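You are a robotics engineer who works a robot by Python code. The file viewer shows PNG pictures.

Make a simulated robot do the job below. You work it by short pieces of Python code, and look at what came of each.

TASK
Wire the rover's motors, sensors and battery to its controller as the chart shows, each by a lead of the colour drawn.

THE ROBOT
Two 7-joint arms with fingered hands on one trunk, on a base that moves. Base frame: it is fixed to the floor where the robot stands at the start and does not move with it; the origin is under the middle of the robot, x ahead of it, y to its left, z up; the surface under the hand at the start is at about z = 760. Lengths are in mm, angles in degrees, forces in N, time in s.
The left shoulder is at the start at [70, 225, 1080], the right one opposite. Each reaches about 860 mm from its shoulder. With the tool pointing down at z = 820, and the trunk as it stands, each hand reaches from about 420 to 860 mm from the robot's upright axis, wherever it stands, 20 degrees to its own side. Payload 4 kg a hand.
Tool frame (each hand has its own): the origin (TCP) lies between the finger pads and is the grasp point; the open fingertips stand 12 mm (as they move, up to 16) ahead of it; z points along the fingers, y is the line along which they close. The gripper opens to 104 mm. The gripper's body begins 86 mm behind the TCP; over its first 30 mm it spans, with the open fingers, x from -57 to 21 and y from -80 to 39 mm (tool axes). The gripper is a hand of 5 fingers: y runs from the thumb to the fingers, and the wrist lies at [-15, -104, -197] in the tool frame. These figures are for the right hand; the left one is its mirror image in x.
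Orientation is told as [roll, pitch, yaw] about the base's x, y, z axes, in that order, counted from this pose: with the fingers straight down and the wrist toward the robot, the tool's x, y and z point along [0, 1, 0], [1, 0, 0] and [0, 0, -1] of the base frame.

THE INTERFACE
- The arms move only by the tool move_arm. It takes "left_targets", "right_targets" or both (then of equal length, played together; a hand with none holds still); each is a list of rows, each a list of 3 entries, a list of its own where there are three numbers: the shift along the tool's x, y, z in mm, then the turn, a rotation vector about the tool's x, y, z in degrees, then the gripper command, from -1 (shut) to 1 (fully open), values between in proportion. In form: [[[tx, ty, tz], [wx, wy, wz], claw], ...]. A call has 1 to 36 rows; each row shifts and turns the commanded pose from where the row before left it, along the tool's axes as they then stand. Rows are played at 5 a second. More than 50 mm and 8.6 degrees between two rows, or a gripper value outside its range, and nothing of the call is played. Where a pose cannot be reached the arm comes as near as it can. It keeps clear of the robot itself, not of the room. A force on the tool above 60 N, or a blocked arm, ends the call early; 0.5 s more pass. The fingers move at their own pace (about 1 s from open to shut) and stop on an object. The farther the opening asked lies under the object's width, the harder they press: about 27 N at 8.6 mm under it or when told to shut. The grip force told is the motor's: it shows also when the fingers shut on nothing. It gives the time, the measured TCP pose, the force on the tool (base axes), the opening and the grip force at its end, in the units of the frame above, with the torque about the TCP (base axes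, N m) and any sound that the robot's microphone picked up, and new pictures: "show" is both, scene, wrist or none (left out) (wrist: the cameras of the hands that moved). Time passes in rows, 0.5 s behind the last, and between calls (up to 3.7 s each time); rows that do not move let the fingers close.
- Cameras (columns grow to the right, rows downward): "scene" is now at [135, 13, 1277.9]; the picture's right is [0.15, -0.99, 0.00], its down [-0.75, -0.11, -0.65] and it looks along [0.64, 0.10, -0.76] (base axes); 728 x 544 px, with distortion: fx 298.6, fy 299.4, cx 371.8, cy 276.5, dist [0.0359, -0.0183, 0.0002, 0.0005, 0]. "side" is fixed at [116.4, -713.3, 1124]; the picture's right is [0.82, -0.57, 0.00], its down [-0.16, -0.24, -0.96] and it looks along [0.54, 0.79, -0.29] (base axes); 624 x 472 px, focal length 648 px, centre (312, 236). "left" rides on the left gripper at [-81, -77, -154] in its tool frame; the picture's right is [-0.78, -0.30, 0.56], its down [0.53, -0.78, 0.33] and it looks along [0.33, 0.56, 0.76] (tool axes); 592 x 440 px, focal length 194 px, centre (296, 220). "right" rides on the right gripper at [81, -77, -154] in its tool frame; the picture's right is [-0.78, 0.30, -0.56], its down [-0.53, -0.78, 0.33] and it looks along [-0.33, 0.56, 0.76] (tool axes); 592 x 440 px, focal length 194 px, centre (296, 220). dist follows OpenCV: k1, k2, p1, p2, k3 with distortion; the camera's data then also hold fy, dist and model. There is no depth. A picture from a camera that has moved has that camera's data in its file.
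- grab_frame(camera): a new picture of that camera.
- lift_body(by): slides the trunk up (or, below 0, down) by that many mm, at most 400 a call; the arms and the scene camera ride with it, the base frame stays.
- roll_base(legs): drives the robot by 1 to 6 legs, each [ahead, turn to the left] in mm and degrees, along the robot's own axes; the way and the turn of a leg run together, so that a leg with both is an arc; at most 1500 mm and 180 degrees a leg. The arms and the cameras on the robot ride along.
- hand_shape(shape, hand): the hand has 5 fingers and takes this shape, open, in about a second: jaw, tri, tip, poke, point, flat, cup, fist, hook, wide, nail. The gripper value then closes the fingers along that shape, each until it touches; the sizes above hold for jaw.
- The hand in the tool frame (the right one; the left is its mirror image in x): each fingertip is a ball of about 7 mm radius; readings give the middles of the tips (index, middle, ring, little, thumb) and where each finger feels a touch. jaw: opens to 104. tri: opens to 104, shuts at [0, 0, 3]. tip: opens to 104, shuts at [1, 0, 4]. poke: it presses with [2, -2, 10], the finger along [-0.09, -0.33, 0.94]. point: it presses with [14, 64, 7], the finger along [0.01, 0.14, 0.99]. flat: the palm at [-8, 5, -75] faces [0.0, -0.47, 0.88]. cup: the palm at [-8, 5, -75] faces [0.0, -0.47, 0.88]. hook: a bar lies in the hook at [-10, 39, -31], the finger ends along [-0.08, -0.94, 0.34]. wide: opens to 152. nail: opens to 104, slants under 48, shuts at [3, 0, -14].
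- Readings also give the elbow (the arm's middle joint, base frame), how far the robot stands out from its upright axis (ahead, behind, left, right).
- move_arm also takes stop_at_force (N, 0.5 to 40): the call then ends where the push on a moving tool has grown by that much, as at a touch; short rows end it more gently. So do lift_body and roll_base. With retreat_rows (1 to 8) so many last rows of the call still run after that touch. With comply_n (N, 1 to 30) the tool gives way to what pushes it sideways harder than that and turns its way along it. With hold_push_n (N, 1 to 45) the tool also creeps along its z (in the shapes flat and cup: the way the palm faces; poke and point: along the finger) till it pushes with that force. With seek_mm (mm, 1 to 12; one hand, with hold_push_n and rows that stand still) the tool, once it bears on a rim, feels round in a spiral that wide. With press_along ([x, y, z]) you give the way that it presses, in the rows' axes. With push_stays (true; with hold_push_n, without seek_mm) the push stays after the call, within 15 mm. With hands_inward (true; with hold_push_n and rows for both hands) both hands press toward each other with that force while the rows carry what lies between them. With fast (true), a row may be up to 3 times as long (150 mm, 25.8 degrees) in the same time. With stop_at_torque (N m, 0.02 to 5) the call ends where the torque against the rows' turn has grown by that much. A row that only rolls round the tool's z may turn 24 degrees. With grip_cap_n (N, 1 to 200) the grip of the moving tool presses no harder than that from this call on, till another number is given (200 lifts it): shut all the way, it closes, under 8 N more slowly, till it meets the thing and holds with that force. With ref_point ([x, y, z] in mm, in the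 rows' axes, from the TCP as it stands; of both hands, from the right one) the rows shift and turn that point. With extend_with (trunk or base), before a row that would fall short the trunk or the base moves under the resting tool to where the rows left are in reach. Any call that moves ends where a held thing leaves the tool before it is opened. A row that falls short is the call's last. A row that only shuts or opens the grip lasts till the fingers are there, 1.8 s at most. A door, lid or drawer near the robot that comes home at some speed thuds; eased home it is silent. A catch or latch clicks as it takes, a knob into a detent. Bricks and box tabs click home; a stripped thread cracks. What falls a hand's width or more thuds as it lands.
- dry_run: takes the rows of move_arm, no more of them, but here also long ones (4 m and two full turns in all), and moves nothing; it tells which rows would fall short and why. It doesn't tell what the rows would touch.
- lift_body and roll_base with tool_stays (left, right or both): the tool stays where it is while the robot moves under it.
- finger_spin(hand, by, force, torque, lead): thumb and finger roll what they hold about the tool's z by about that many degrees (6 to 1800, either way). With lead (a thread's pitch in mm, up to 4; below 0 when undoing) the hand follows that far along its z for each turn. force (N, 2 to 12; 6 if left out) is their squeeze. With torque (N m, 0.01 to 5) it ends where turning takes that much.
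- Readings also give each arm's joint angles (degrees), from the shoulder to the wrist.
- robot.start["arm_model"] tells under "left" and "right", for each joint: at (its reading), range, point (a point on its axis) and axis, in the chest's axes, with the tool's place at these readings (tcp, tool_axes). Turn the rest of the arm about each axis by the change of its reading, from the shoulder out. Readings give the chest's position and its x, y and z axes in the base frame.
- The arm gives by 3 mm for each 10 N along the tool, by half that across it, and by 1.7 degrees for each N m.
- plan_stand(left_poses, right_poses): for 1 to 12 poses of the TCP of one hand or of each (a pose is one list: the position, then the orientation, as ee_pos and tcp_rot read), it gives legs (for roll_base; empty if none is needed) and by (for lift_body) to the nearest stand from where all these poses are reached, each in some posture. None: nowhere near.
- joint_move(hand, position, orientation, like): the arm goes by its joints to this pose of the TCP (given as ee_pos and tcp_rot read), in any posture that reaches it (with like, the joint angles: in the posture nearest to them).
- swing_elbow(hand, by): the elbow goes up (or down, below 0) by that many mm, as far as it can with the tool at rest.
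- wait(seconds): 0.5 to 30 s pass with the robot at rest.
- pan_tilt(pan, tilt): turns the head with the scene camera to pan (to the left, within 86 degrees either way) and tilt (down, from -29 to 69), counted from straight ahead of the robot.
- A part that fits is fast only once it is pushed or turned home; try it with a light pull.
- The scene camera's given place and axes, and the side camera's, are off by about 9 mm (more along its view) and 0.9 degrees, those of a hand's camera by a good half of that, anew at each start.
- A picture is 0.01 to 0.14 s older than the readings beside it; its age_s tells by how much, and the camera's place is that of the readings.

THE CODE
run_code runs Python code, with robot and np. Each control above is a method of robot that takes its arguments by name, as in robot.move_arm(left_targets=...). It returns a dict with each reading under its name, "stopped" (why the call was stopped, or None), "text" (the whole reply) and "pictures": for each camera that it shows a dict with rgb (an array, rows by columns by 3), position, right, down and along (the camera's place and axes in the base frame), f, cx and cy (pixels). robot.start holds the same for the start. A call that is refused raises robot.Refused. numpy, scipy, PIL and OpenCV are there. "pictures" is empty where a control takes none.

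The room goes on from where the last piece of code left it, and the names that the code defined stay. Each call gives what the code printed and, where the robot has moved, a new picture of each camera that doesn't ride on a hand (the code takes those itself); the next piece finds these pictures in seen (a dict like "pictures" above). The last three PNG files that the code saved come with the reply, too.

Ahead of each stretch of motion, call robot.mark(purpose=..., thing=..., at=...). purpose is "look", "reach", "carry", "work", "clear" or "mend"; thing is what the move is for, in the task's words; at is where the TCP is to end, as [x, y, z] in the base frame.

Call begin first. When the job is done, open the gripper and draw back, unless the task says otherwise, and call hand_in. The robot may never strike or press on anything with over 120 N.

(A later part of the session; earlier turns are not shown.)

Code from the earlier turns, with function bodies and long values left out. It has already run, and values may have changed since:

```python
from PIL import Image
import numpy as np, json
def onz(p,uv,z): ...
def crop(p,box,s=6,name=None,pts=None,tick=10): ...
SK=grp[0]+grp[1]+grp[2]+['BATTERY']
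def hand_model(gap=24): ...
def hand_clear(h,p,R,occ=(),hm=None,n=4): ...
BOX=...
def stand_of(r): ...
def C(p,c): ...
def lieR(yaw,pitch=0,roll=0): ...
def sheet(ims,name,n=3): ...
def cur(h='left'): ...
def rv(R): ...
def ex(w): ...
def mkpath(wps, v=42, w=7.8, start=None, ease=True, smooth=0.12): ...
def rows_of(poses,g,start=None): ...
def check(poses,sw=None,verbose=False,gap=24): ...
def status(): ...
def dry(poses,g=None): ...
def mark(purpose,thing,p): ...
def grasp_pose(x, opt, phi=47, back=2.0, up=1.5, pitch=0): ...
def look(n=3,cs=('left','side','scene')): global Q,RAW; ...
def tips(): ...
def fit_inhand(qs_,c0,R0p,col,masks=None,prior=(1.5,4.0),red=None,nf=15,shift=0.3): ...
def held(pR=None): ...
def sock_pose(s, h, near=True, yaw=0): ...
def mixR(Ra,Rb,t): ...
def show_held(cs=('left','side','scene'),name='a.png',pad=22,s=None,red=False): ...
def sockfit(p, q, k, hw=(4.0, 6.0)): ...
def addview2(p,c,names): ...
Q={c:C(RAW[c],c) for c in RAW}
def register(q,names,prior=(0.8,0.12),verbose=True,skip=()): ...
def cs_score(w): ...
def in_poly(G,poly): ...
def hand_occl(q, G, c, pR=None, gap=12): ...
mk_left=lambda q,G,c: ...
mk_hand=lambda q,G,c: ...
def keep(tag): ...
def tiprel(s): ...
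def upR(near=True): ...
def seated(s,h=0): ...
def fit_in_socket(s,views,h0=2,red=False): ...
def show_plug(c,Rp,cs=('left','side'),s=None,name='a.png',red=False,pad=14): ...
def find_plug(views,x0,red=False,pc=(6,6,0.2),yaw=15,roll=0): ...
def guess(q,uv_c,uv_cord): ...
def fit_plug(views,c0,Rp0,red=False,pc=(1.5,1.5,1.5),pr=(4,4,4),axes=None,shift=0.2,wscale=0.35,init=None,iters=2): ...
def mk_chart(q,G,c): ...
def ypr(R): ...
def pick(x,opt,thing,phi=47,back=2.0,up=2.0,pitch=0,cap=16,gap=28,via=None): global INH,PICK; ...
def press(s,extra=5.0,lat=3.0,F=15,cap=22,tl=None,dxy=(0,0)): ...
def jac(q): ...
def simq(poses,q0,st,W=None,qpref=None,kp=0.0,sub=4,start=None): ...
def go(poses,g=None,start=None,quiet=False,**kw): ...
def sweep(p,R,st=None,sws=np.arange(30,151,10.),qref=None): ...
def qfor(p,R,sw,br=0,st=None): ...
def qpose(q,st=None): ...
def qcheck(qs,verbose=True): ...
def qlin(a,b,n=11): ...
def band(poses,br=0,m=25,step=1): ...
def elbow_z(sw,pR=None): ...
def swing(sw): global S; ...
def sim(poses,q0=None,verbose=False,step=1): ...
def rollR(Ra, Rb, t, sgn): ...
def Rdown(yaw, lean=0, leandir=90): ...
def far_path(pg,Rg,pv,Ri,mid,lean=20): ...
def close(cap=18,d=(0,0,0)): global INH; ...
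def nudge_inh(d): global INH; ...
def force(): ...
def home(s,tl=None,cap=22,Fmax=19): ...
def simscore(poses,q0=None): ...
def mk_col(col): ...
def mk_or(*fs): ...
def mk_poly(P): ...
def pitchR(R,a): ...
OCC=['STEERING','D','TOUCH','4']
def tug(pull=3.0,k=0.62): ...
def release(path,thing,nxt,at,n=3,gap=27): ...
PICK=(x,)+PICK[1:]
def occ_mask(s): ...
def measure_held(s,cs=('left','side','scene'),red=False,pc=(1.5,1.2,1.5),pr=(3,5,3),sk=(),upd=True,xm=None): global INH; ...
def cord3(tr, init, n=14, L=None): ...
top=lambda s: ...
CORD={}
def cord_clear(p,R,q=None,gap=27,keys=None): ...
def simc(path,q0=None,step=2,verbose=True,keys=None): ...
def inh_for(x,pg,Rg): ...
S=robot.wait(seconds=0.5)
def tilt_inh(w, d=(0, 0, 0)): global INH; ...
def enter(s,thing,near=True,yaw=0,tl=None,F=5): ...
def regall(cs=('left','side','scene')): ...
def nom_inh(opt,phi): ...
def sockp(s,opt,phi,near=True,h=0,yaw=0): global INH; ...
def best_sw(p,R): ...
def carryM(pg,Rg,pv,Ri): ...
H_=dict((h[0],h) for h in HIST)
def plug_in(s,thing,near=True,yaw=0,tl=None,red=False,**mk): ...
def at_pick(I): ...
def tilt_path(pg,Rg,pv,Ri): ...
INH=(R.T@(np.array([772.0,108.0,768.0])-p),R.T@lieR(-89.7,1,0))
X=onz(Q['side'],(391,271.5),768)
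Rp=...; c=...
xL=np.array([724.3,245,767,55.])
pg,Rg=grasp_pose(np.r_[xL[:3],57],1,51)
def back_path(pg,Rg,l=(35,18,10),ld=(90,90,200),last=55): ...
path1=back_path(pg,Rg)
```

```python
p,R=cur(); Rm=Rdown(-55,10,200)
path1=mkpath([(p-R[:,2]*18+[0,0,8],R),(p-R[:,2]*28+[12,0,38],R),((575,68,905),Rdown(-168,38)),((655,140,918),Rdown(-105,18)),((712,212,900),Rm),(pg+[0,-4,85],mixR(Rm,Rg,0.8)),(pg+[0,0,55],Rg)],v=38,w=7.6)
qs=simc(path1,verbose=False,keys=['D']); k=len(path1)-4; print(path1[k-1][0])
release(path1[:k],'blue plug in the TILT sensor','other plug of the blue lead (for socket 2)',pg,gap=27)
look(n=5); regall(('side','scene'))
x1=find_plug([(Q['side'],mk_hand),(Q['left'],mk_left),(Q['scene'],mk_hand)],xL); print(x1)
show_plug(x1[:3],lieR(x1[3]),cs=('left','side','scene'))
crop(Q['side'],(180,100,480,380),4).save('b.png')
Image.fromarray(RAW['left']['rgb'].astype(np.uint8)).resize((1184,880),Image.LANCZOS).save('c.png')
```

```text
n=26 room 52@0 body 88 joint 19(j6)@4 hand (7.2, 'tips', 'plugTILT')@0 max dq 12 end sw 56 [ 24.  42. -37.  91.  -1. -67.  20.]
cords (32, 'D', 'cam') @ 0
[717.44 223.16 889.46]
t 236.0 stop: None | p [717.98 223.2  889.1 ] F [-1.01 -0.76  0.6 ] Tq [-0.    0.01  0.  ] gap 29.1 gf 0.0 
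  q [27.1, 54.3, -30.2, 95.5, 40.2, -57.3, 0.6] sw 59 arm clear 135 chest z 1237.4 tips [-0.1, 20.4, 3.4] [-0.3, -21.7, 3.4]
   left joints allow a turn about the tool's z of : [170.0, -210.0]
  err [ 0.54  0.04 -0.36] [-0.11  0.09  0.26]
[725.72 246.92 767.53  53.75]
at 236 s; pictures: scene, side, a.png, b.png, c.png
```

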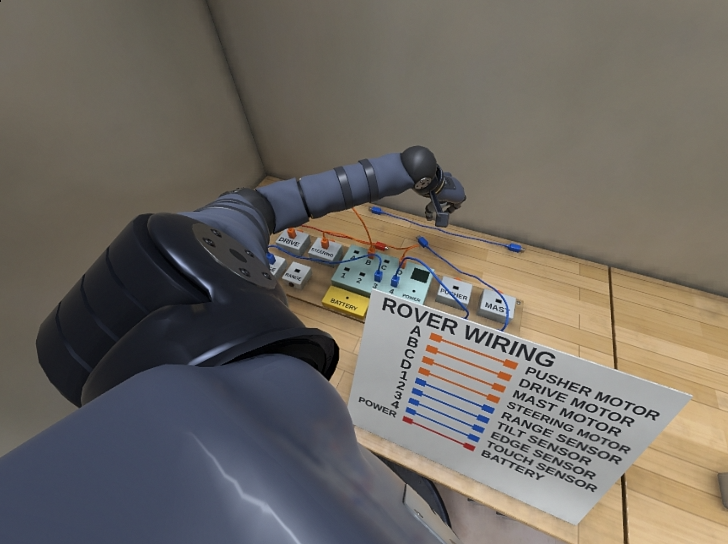

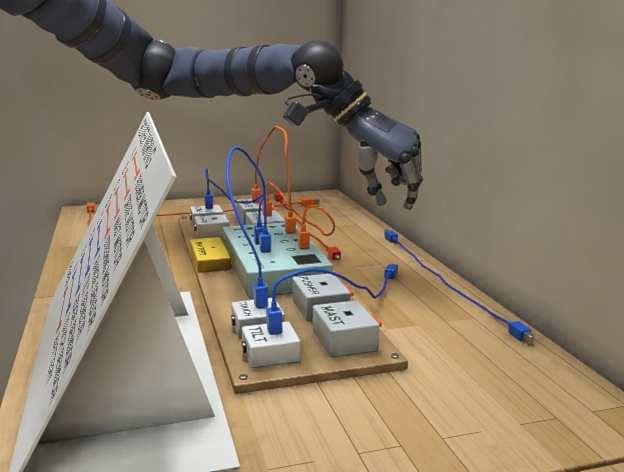

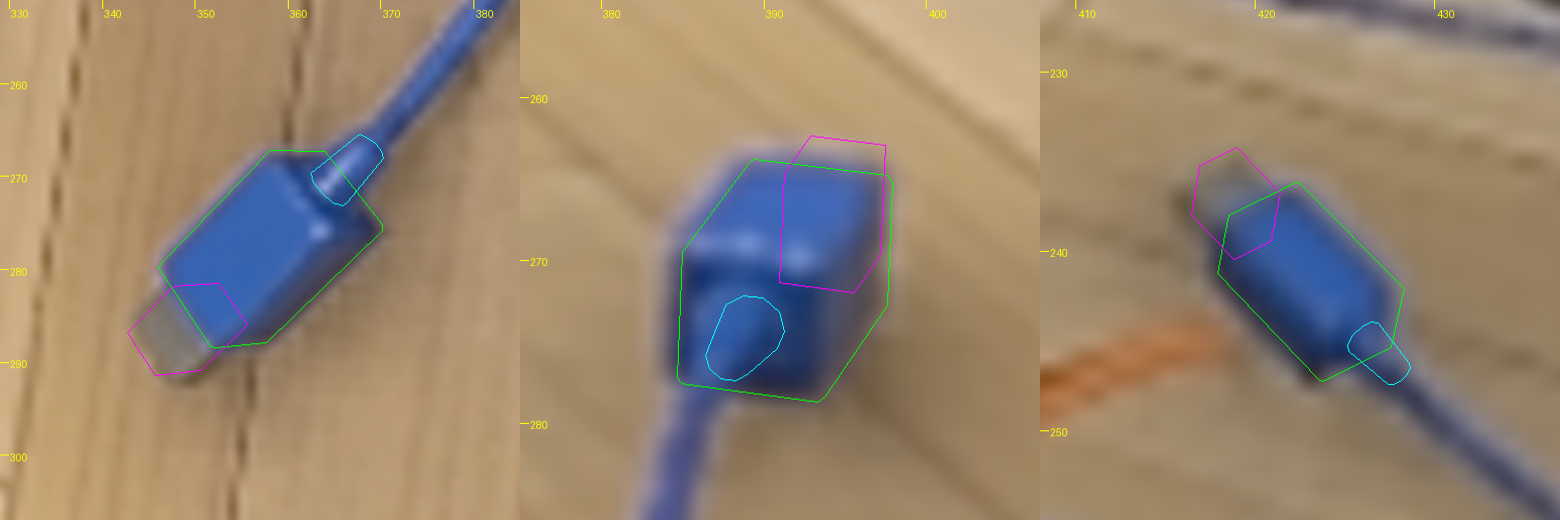

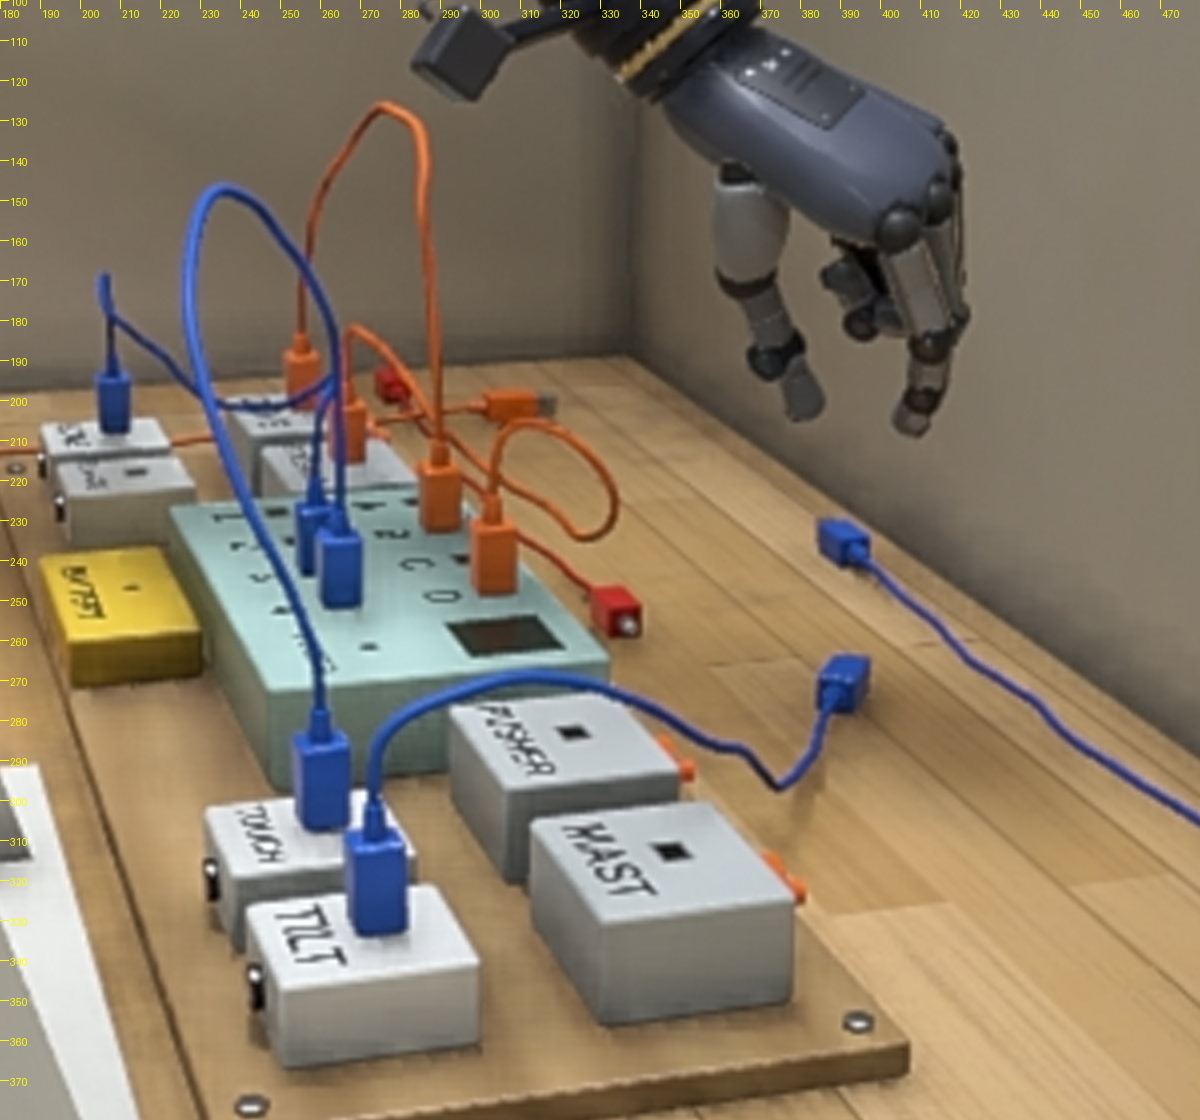

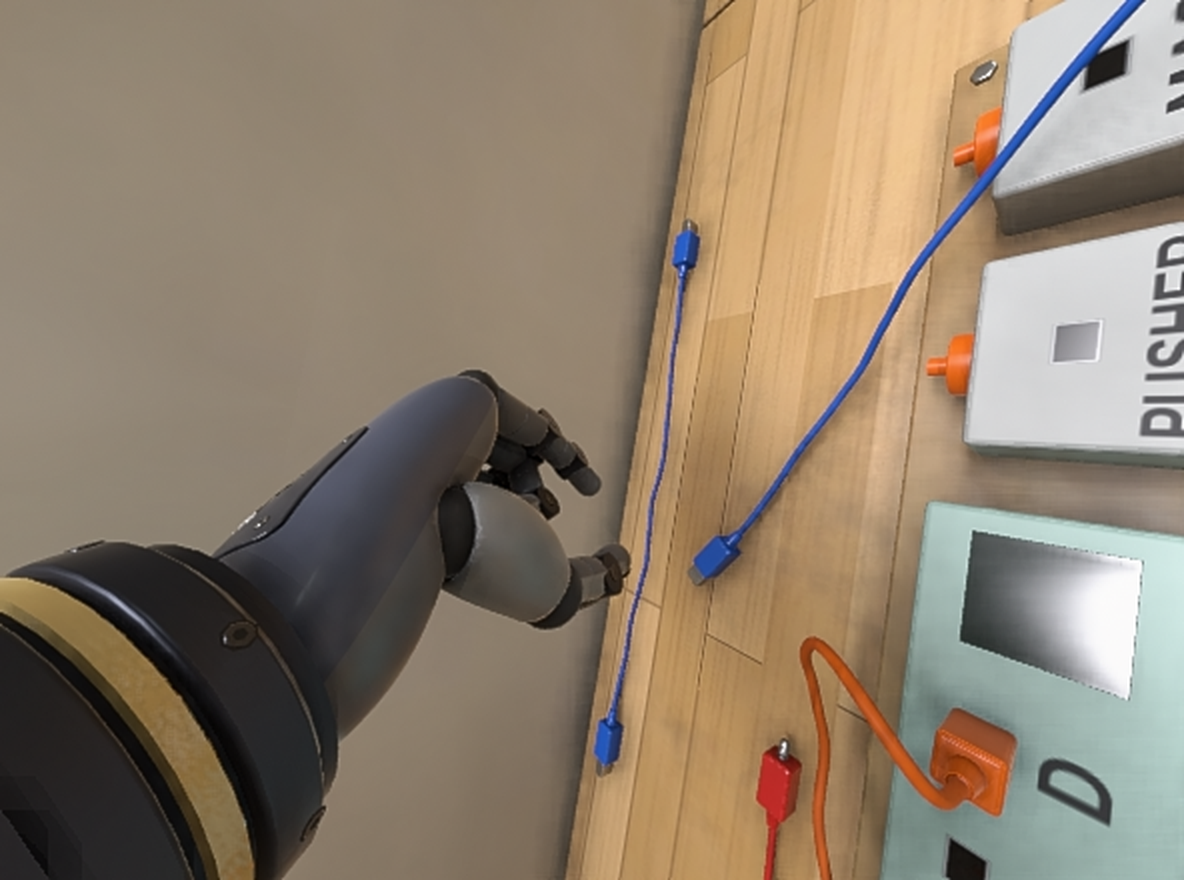

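```python
keep('midB2L')
crop(Q['scene'],(255,180,480,330),6.5).save('a.png'); crop(Q['side'],(190,115,350,265),9).save('b.png')
```

```text
at 236 s; pictures: a.png, b.png
```

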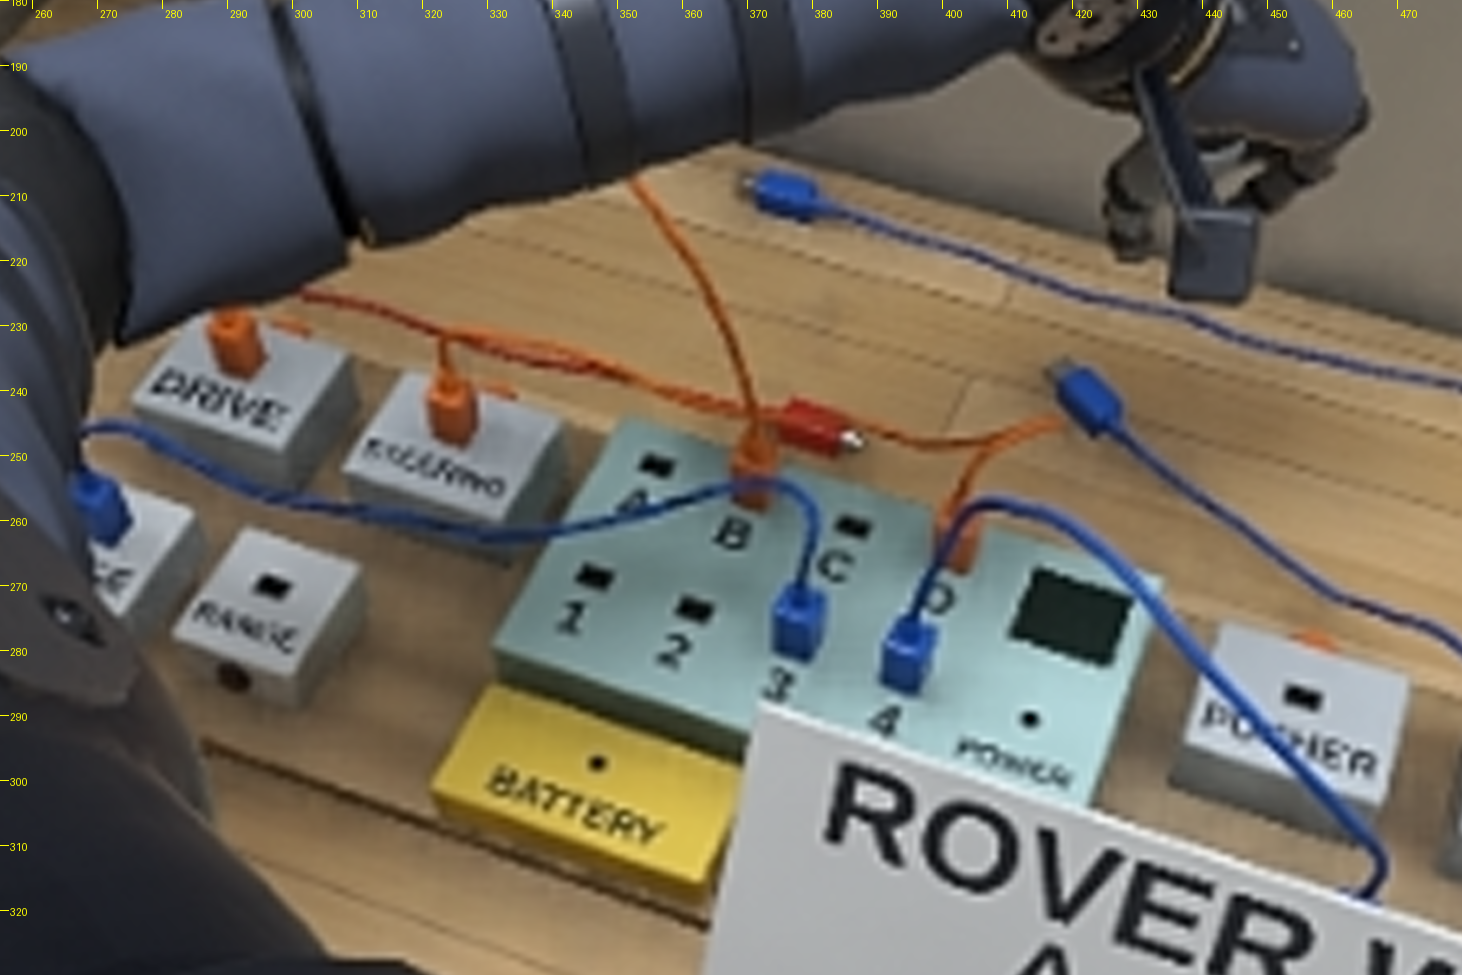

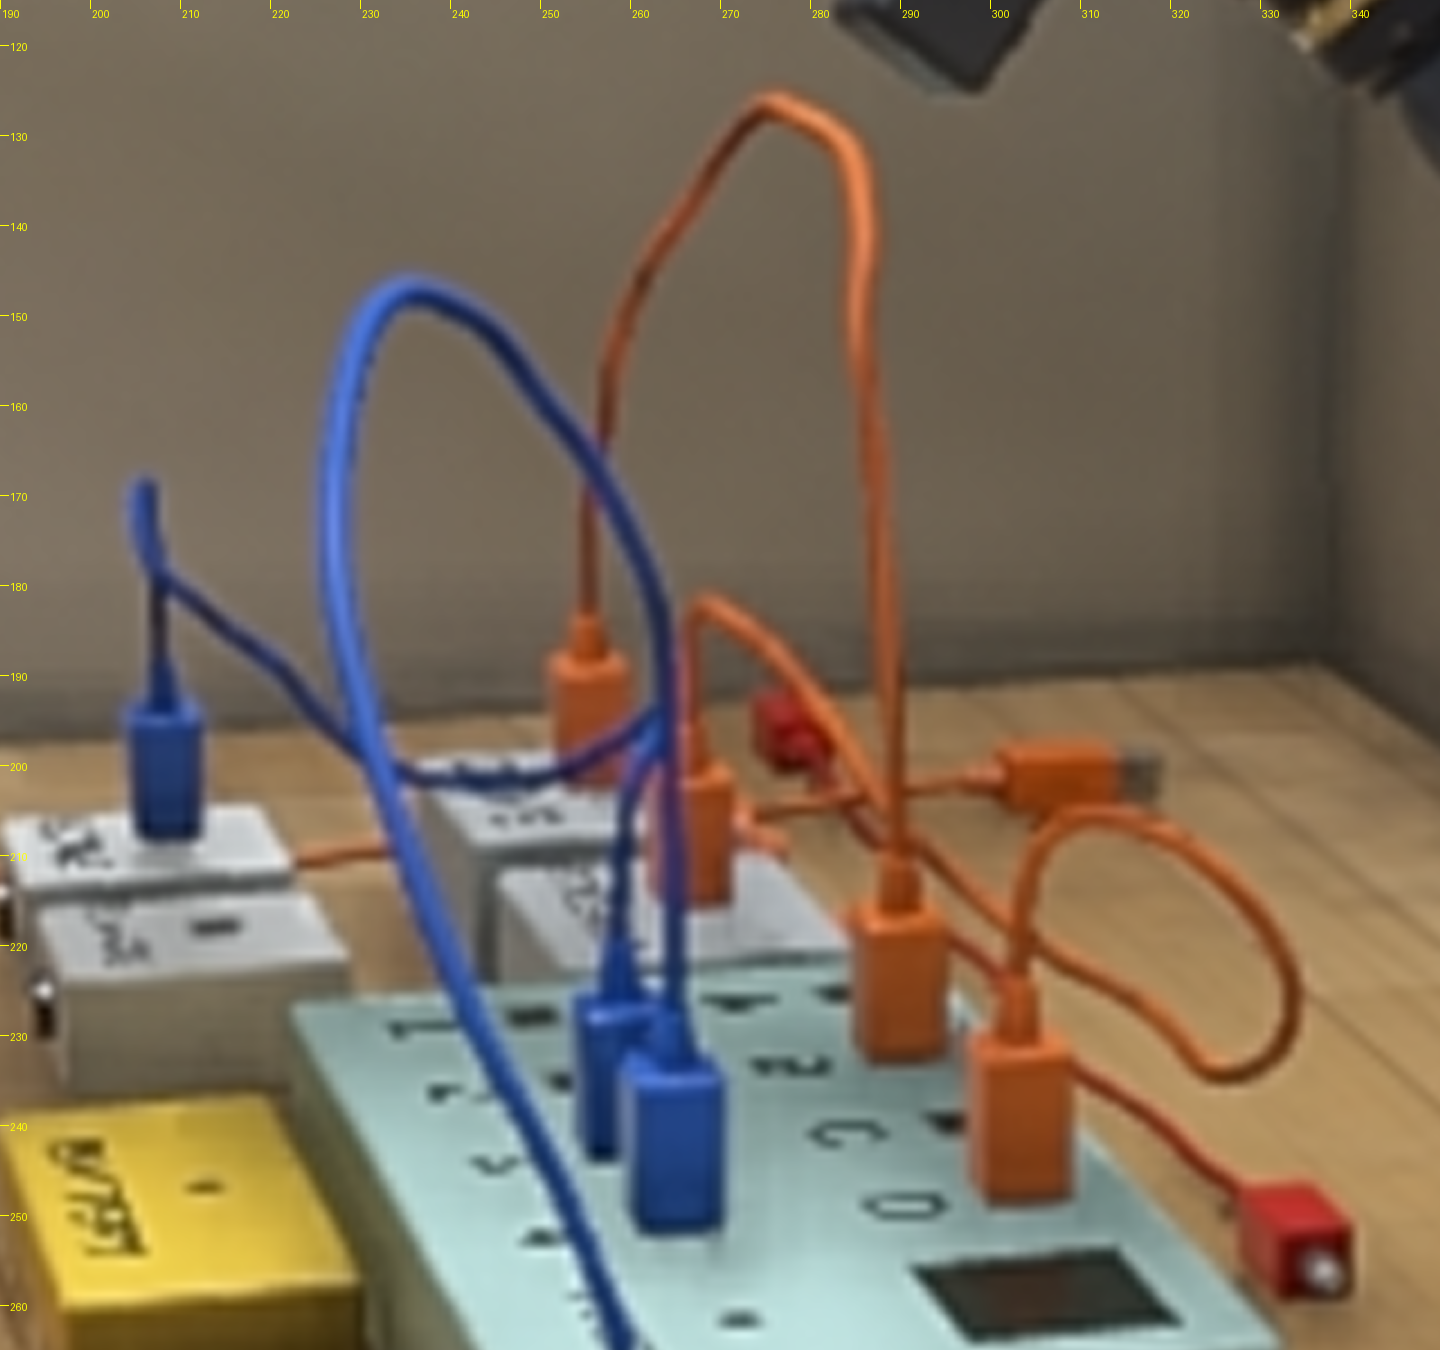

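```python
CORD['3']=cord3([(Q['side'],[(258.5,214),(259.5,204),(262,196),(262,194),(257,198),(250,201),(240,201),(232,200),(226,195),(220,188),(212,182),(207.5,178),(206,172),(206,169),(207.5,185)]),
 (Q['scene'],[(379.5,266),(380.5,260),(378.5,256),(373,254.3),(364,256),(352,259.5),(340,262),(328,262.3),(312,259),(297,256),(286,251.5),(277,247),(271,245.5),(268,246.5)])],
 [top('3'),(532,325,885),(535,380,870),(515,440,845),(495,510,860),(485,570,880),top('EDGE')])
CORD['4']=cord3([(Q['side'],[(265,220),(264.5,200),(263,183),(257,168),(248,156),(240,149),(235,147.5),(230,152),(227.5,165),(227.5,180),(230,195),(236,213),(244,231),(253,250),(259,264),(260,274)]),
 (Q['scene'],[(397,271),(400,264),(404,258.5),(409,257.3),(417,260),(426,267),(436,277),(448,290),(459,302),(466,309),(468,313),(466,317)])],
 [top('4'),(525,260,900),(500,200,960),(475,130,940),(480,95,880),top('TOUCH')])
qS=register(C(H_['atEDGE'][2]['scene'],'scene'),SK,verbose=False,skip=OCC,prior=(1.0,0.1))[0]
CORD['B']=cord3([(Q['side'],[(290,204),(288.5,185),(286.5,165),(285.3,148),(286,138),(283,130),(277,126.5),(272,129),(266,138),(260,148),(257,160),(255.5,177)]),
 (Q['scene'],[(371,243),(368,233),(364,224),(358,214),(352,207),(345,201),(335,197),(322,196),(310,199),(300,205),(293,213),(290,221)])],
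 [top('B'),(588,365,910),(595,430,970),(590,520,955),(578,570,890),top('DRIVE')])
for k in ('3','4','B'): print(k); print(CORD[k][::6].round().astype(int).tolist())
xg=np.array([725.3,246.6,767.2,54.5]); pg,Rg=grasp_pose(xg,1,51)
print(hand_clear('left',pg,Rg,OCC,hand_model(27)),cord_clear(pg,Rg))
pv,Ri=sockp('2',1,51,h=24)
def carry2(pg,Rg,pv,Ri):
    return mkpath([(pg+[0,0,40],Rg),((700,250,885),mixR(Rg,Ri,0.2)),((630,275,935),mixR(Rg,Ri,0.45)),((562,315,935),mixR(Rg,Ri,0.72)),((550,352,905),mixR(Rg,Ri,0.97)),(pv+[20,0,8],Ri),(pv,Ri)],start=(pg,Rg),v=34)
path2=carry2(pg,Rg,pv,Ri); qs=simc(path2,simq([(pg,Rg)],S['left_joint angles'],stand_of(S),sub=12)[-1],step=1)
print([round(np.linalg.norm(a+[0,0,20]-top('TILT'))) for a,b in path2])
```

```text
cord length 375 cost 7.2
cord length 375 cost 1.9
cord length 370 cost 1.3
3
[[528, 310, 849], [528, 304, 873], [536, 314, 893], [536, 337, 883], [530, 360, 868], [518, 383, 862], [504, 407, 859], [494, 431, 865], [485, 456, 873], [477, 482, 878], [474, 509, 884], [477, 536, 886], [481, 562, 879], [484, 580, 858]]
4
[[528, 268, 849], [528, 262, 876], [526, 257, 902], [522, 249, 928], [510, 238, 949], [495, 225, 968], [480, 207, 980], [467, 184, 979], [460, 161, 967], [456, 140, 950], [457, 121, 930], [464, 107, 908], [473, 98, 885], [482, 94, 860]]
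B
[[588, 352, 849], [588, 353, 876], [587, 360, 901], [587, 369, 926], [590, 385, 947], [596, 407, 962], [595, 432, 970], [591, 458, 971], [589, 483, 962], [586, 506, 949], [582, 527, 932], [577, 545, 913], [576, 559, 890], [576, 570, 866]]
[(10.1, 'fingers', 'table'), (10.5, 'cam', 'PUSHER_m'), (19.6, 'cam', 'ctl'), (33.0, 'curled', 'table')] [(-10, 'D', 'flange'), (9, '4', 'wrist'), (60, '3', 'wrist'), (97, 'B', 'wrist')]
n=16 room 73@0 body 89 joint 19(j4)@9 hand (14.5, 'tips', 'plugB')@14 max dq 13 end sw 46 [-39.  31.  35. 106.  94. -43.   1.]
cords (-13, 'D', 'palm') @ 14
  0 [723. 243. 790.] sw 55 [ 21.  40. -36.  86.  -4. -60.  19.] (29.2, 'fingers', 'table') (-11, '4', 'forearm')
  1 [722. 244. 823.] sw 55 [ 22.  43. -34.  91.   1. -63.  18.] (62.7, 'fingers', 'table') (15, '4', 'forearm')
  2 [714. 246. 856.] sw 55 [ 20.  47. -29.  97.   9. -66.  20.] (89.0, 'curled', 'back') (45, 'D', 'fingers')
  3 [701. 250. 883.] sw 55 [ 18.  50. -24. 103.  17. -67.  23.] (91.0, 'tips', 'plugD') (50, 'D', 'tips')
  4 [683. 255. 905.] sw 55 [ 14.  54. -18. 108.  24. -67.  27.] (85.5, 'tips', 'plugD') (50, 'D', 'tips')
  5 [658. 264. 925.] sw 57 [  6.  58. -10. 114.  31. -66.  32.] (80.8, 'tips', 'plugD') (48, 'D', 'tips')
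  6 [633. 273. 935.] sw 59 [ -5.  61.   1. 119.  37. -62.  37.] (78.6, 'tips', 'plugD') (47, 'D', 'tips')
  7 [610. 284. 935.] sw 59 [-18.  60.  13. 122.  42. -58.  39.] (76.5, 'tips', 'plugD') (50, 'D', 'tips')
  8 [585. 296. 935.] sw 56 [-29.  55.  24. 124.  47. -54.  37.] (81.4, 'tips', 'plugD') (34, 'B', 'curled')
  9 [567. 309. 935.] sw 53 [-36.  49.  32. 125.  55. -51.  34.] (76.8, 'tips', 'plug3') (17, 'B', 'curled')
  10 [559. 322. 934.] sw 52 [-39.  46.  36. 123.  64. -48.  29.] (75.5, 'tips', 'plug3') (0, 'B', 'curled')
  11 [554. 336. 926.] sw 51 [-41.  42.  38. 119.  74. -45.  23.] (71.2, 'tips', 'plug3') (-4, 'B', 'curled')
  12 [551. 348. 913.] sw 50 [-41.  39.  39. 114.  84. -44.  16.] (58.7, 'tips', 'plugB') (-4, 'B', 'curled')
  13 [550. 354. 891.] sw 48 [-39.  36.  37. 109.  91. -43.  10.] (37.2, 'tips', 'plugB') (4, 'B', 'fingers')
  14 [546. 356. 859.] sw 46 [-37.  33.  34. 104.  94. -43.   3.] (14.5, 'tips', 'plugB') (-13, 'D', 'palm')
  15 [529. 356. 854.] sw 46 [-39.  31.  35. 106.  94. -43.   1.] (27.4, 'tips', 'plugB') (4, 'D', 'palm')
  15 [529. 356. 854.] sw 46 [-39.  31.  35. 106.  94. -43.   1.] (27.4, 'tips', 'plugB') (4, 'D', 'palm')
[328, 327, 325, 323, 321, 319, 317, 316, 318, 324, 333, 343, 349, 349, 345, 342]
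at 236 s; pictures: none, as the robot has not moved
```

```python
p,R=cur()
pick(xg,1,'other plug of the blue lead (for socket 2)',phi=51,gap=27,up=2.2,via=[(pg+[0,-4,85],mixR(R,Rg,0.75)),(pg+[0,0,50],Rg)])
if not S['stopped'] or cur()[0][2]<PICK[2][2]+3:
    close(18)
    look(); show_held()
```

```text
[(10.8, 'fingers', 'table'), (11.2, 'cam', 'PUSHER_m'), (20.1, 'cam', 'ctl'), (33.7, 'curled', 'table')]
above: err [-0.52  0.39  0.34] None
t 239.0 stop: None | p [723.33 243.45 772.  ] F [ 0.1  -0.92  0.  ] Tq [-0.02  0.    0.02] gap 29.1 gf 0.0 
  q [21.4, 39.5, -37.6, 82.8, -5.9, -57.8, 21.9] sw 56 arm clear 75 chest z 1237.4 tips [-0.1, 20.4, 3.4] [-0.3, -21.7, 3.4]
   left joints allow a turn about the tool's z of : [120.0, -110.0]
  err [0.61 0.01 0.04] [ 0.11 -0.2   0.29]
t 240.9 stop: None | p [723.43 243.48 772.3 ] F [ 0.22 -0.03  0.1 ] Tq [-0.03 -0.    0.02] gap 10.3 gf 17.6 
  q [21.4, 39.5, -37.6, 82.8, -5.9, -57.8, 21.9] sw 56 arm clear 75 chest z 1237.4 tips [-1.2, 9.9, 3.5] [-0.5, -13.6, 1.7]
   left_mean force : [-0.35, -0.07, -0.02]
   left_touch : [[-0.7, 5.7, 3.7], None, None, None, [0.2, -9.5, 2.4]]
   right_mean force : [-0.3, 0.05, -0.08]
   left joints allow a turn about the tool's z of : [120.0, -110.0]
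  err [0.09 0.03 0.3 ] [ 0.  -0.  -0.1]
in hand [ 0.22 -1.3   5.47]
at 241 s; pictures: scene, side, a.png
```

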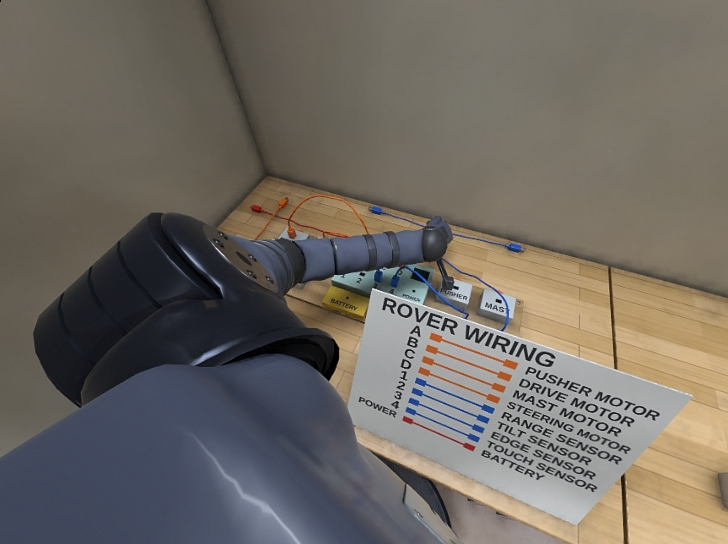

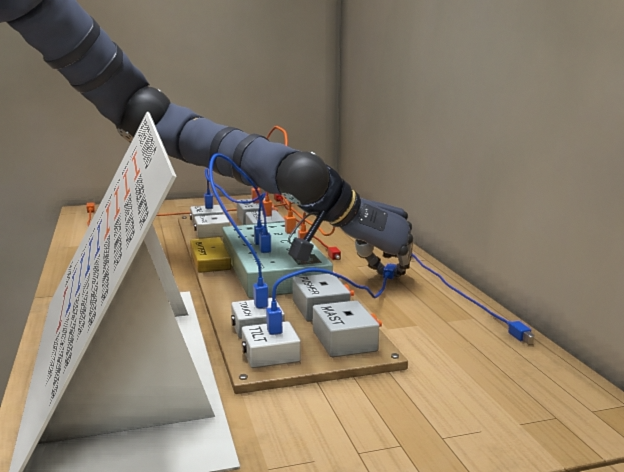

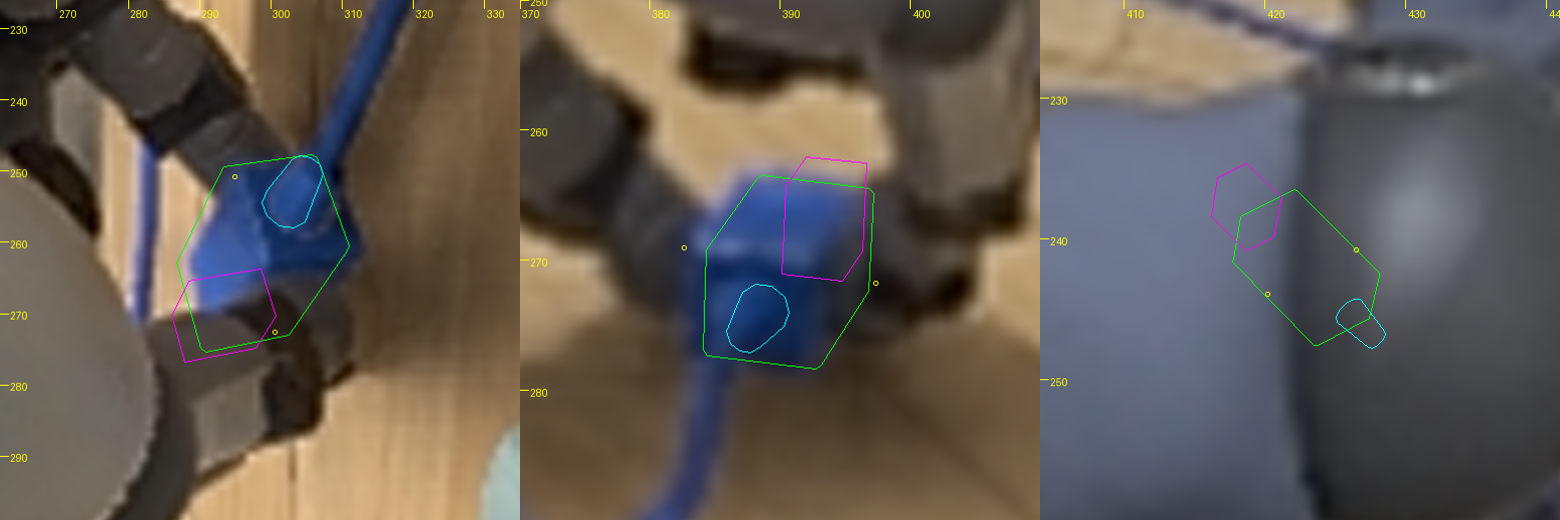

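```python
pg,Rg=cur(); INH=(INH[0]+np.array([-0.7,0,0.7]),INH[1]); pv,Ri=sock_pose('2',24)
path2=mkpath([(pg+[0,0,40],Rg),((700,250,885),mixR(Rg,Ri,0.2)),((630,272,932),mixR(Rg,Ri,0.45)),((560,305,932),mixR(Rg,Ri,0.72)),((549,345,912),mixR(Rg,Ri,0.97)),((549,352,893),Ri)],v=34)
simc(path2,verbose=False)
mark('carry','blue plug to socket 2',pv)
go(path2)
look()
crop(Q['side'],(190,110,390,340),5).save('b.png'); crop(Q['scene'],(300,200,500,330),7).save('a.png')
Image.fromarray(RAW['left']['rgb'].astype(np.uint8)).resize((1184,880),Image.LANCZOS).save('c.png')
```

```text
n=15 room 74@0 body 102 joint 18(j4)@9 hand (29.5, 'cam', 'PUSHER_m')@0 max dq 13 end sw 51 [-41.  38.  36. 109.  93. -40.  10.]
cords (-10, '4', 'forearm') @ 0
t 244.3 stop: None | p [547.79 351.24 893.3 ] F [ 0.6  -0.22  0.2 ] Tq [ 0.02 -0.06 -0.03] gap 10.3 gf 17.5 
  q [-43.9, 39.9, 35.3, 109.5, 95.8, -37.2, 10.4] sw 55 arm clear 190 chest z 1237.4 tips [-1.2, 9.9, 3.5] [-0.5, -13.6, 1.7]
   left_touch : [[-1.5, 5.7, 3.8], None, None, None, [0.4, -9.8, 2.4]]
   left joints allow a turn about the tool's z of : [170.0, -170.0]
  err [-1.21 -0.76  0.3 ] [-0.2   0.21  0.09]
at 244 s; pictures: scene, side, b.png, a.png, c.png
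```

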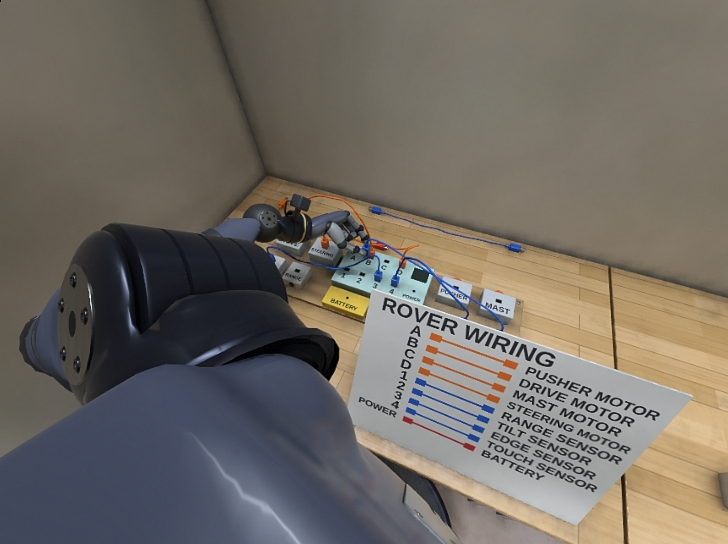

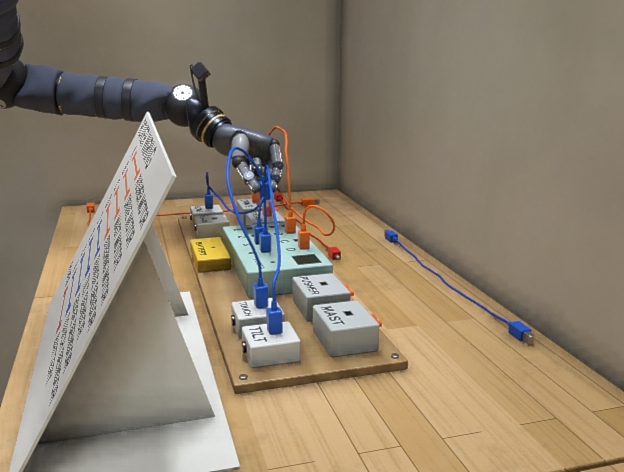

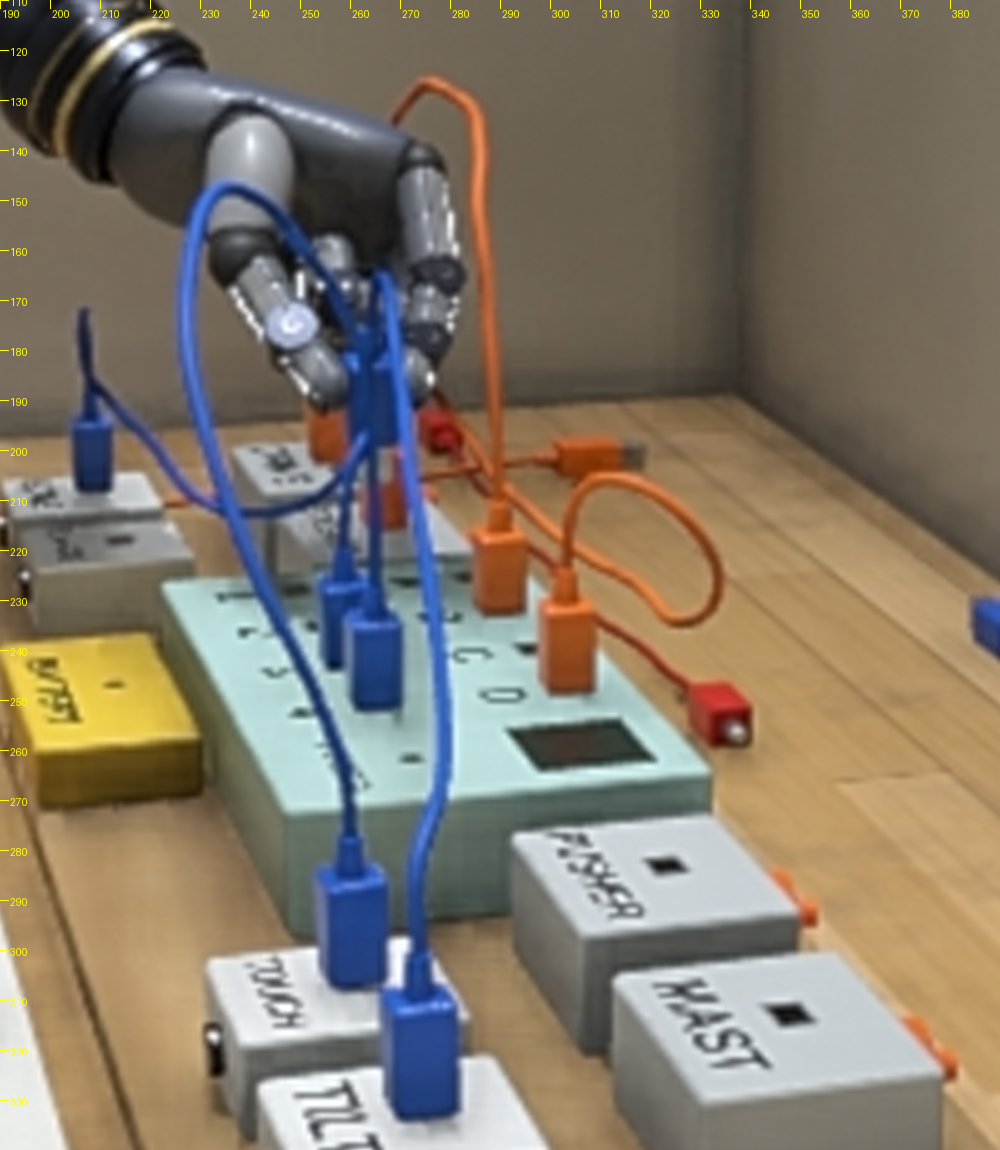

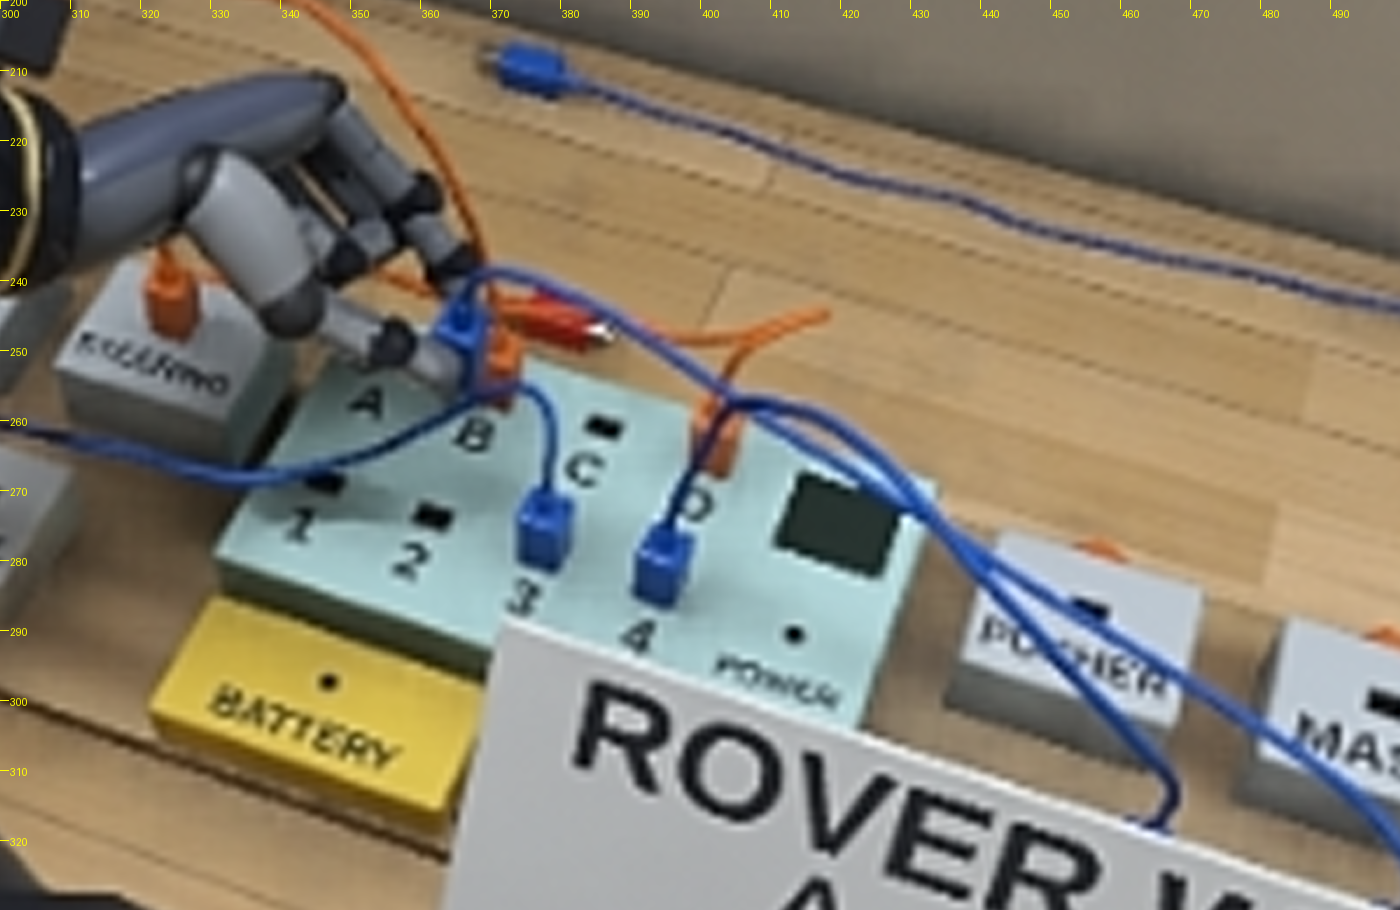

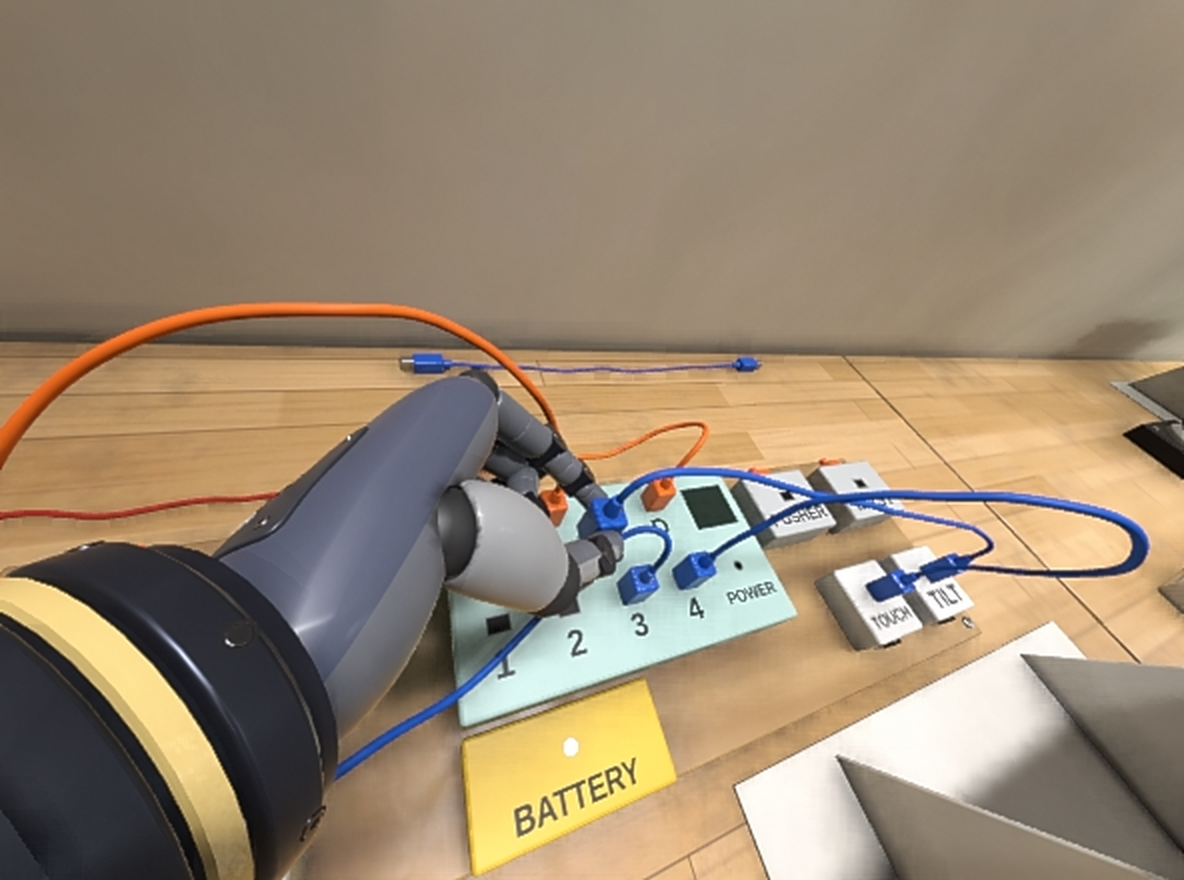

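```python
look(n=5); regall()
sheet([crop(Q['side'],(225,170,285,230),8.7),crop(Q['scene'],(330,230,390,290),8.7),crop(Q['left'],(255,235,345,325),5.8)],'a.png')
print(tips() if 'tips' in globals() else '')
```

```text
[[557.69 347.8  891.96]
 [545.94 401.44 923.8 ]
 [543.62 418.39 915.42]
 [542.74 429.44 909.57]
 [534.19 349.56 892.71]]
at 244 s; pictures: a.png
```

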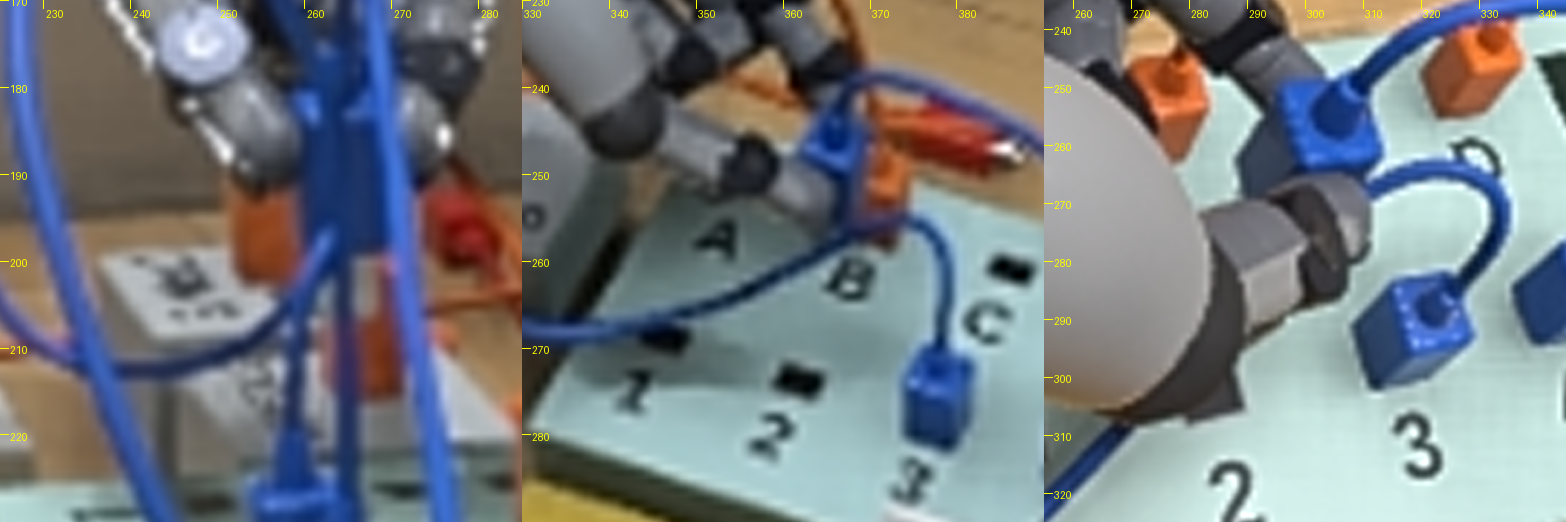

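```python
CORD['3']=cord3([(Q['side'],[(258.5,214),(259.3,206),(261,200),(262.5,197),(257,206),(252,210),(244,212.3),(236,211.5),(228,207),(222,199),(215,191),(208.5,186),(206.5,178),(206.5,172)]),
 (Q['scene'],[(378.4,266),(378,260),(376,256.5),(372,255.5),(366,258),(358,262.5),(350,266),(342,267.7),(334,268),(320,265),(306,262)]),
 (Q['left'],[(329,281),(333.5,274),(332,267),(326,264),(318,264.5),(311,267.5),(268,310),(256,324),(232,346),(200,368),(172,386)])],
 [top('3'),(532,315,888),(535,360,865),(510,420,840),(480,510,855),(483,570,880),top('EDGE')],n=18)
print(CORD['3'][:66:3].round().astype(int).tolist())
```

```text
cord length 369 cost 4.0
[[528, 310, 849], [527, 308, 858], [528, 308, 869], [531, 310, 879], [535, 315, 885], [538, 322, 884], [540, 331, 878], [539, 339, 871], [535, 346, 864], [531, 353, 858], [527, 361, 852], [522, 369, 848], [517, 377, 845], [511, 386, 843], [505, 394, 843], [500, 403, 844], [495, 412, 847], [492, 421, 852], [488, 429, 856], [485, 439, 860], [482, 448, 864], [479, 457, 866]]
at 244 s; pictures: none, as the robot has not moved
```

```python
p,R=cur()
pa=mkpath([((557,354,886),Ri),((558,355,862),Ri),((548,pv[1],pv[2]+1),Ri),(pv,Ri)],v=14)
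print(min(hand_clear('left',a,b,OCC,hand_model(14),1) for a,b in pa))
go(pa)
look(n=5); measure_held('2')
crop(Q['side'],(190,110,390,340),5).save('b.png')
sheet([crop(Q['scene'],(330,230,400,300),10),crop(Q['left'],(250,215,370,335),700/120)],'c.png')
```

```text
[(11.4, 'tips', 'plugB')]
t 246.0 stop: None | p [528.24 357.04 853.6 ] F [-0.44  0.38  0.1 ] Tq [-0.03  0.02  0.02] gap 6.2 gf 18.0 
  q [-42.9, 34.7, 33.1, 106.1, 97.9, -37.7, 1.3] sw 52 arm clear 158 chest z 1237.4 tips [-0.9, 10.4, 5.2] [0.9, -15.4, 3.4]
   left_touch : [[-0.7, 6.4, 6.0], None, None, None, [-0.3, -10.7, 3.2]]
   left joints allow a turn about the tool's z of : [170.0, -10.0]
  err [-0.7   0.4   0.17] [-0.1   0.11  0.19]
reg [ 0.01 -0.17  0.08] [ 0.01 -0.02 -0.05] {'C': (-0.0, 0.0), 'POWER': (0.1, -0.0), 'MAST': (-0.1, -0.0)}
shift [-0.94  1.32 -2.38] turn [ 6.21 -0.17 -3.19] tip-sock [-1.53  4.4  10.45] in hand [ 2.2  -2.22  6.65]
at 246 s; pictures: scene, side, a.png, b.png, c.png
```

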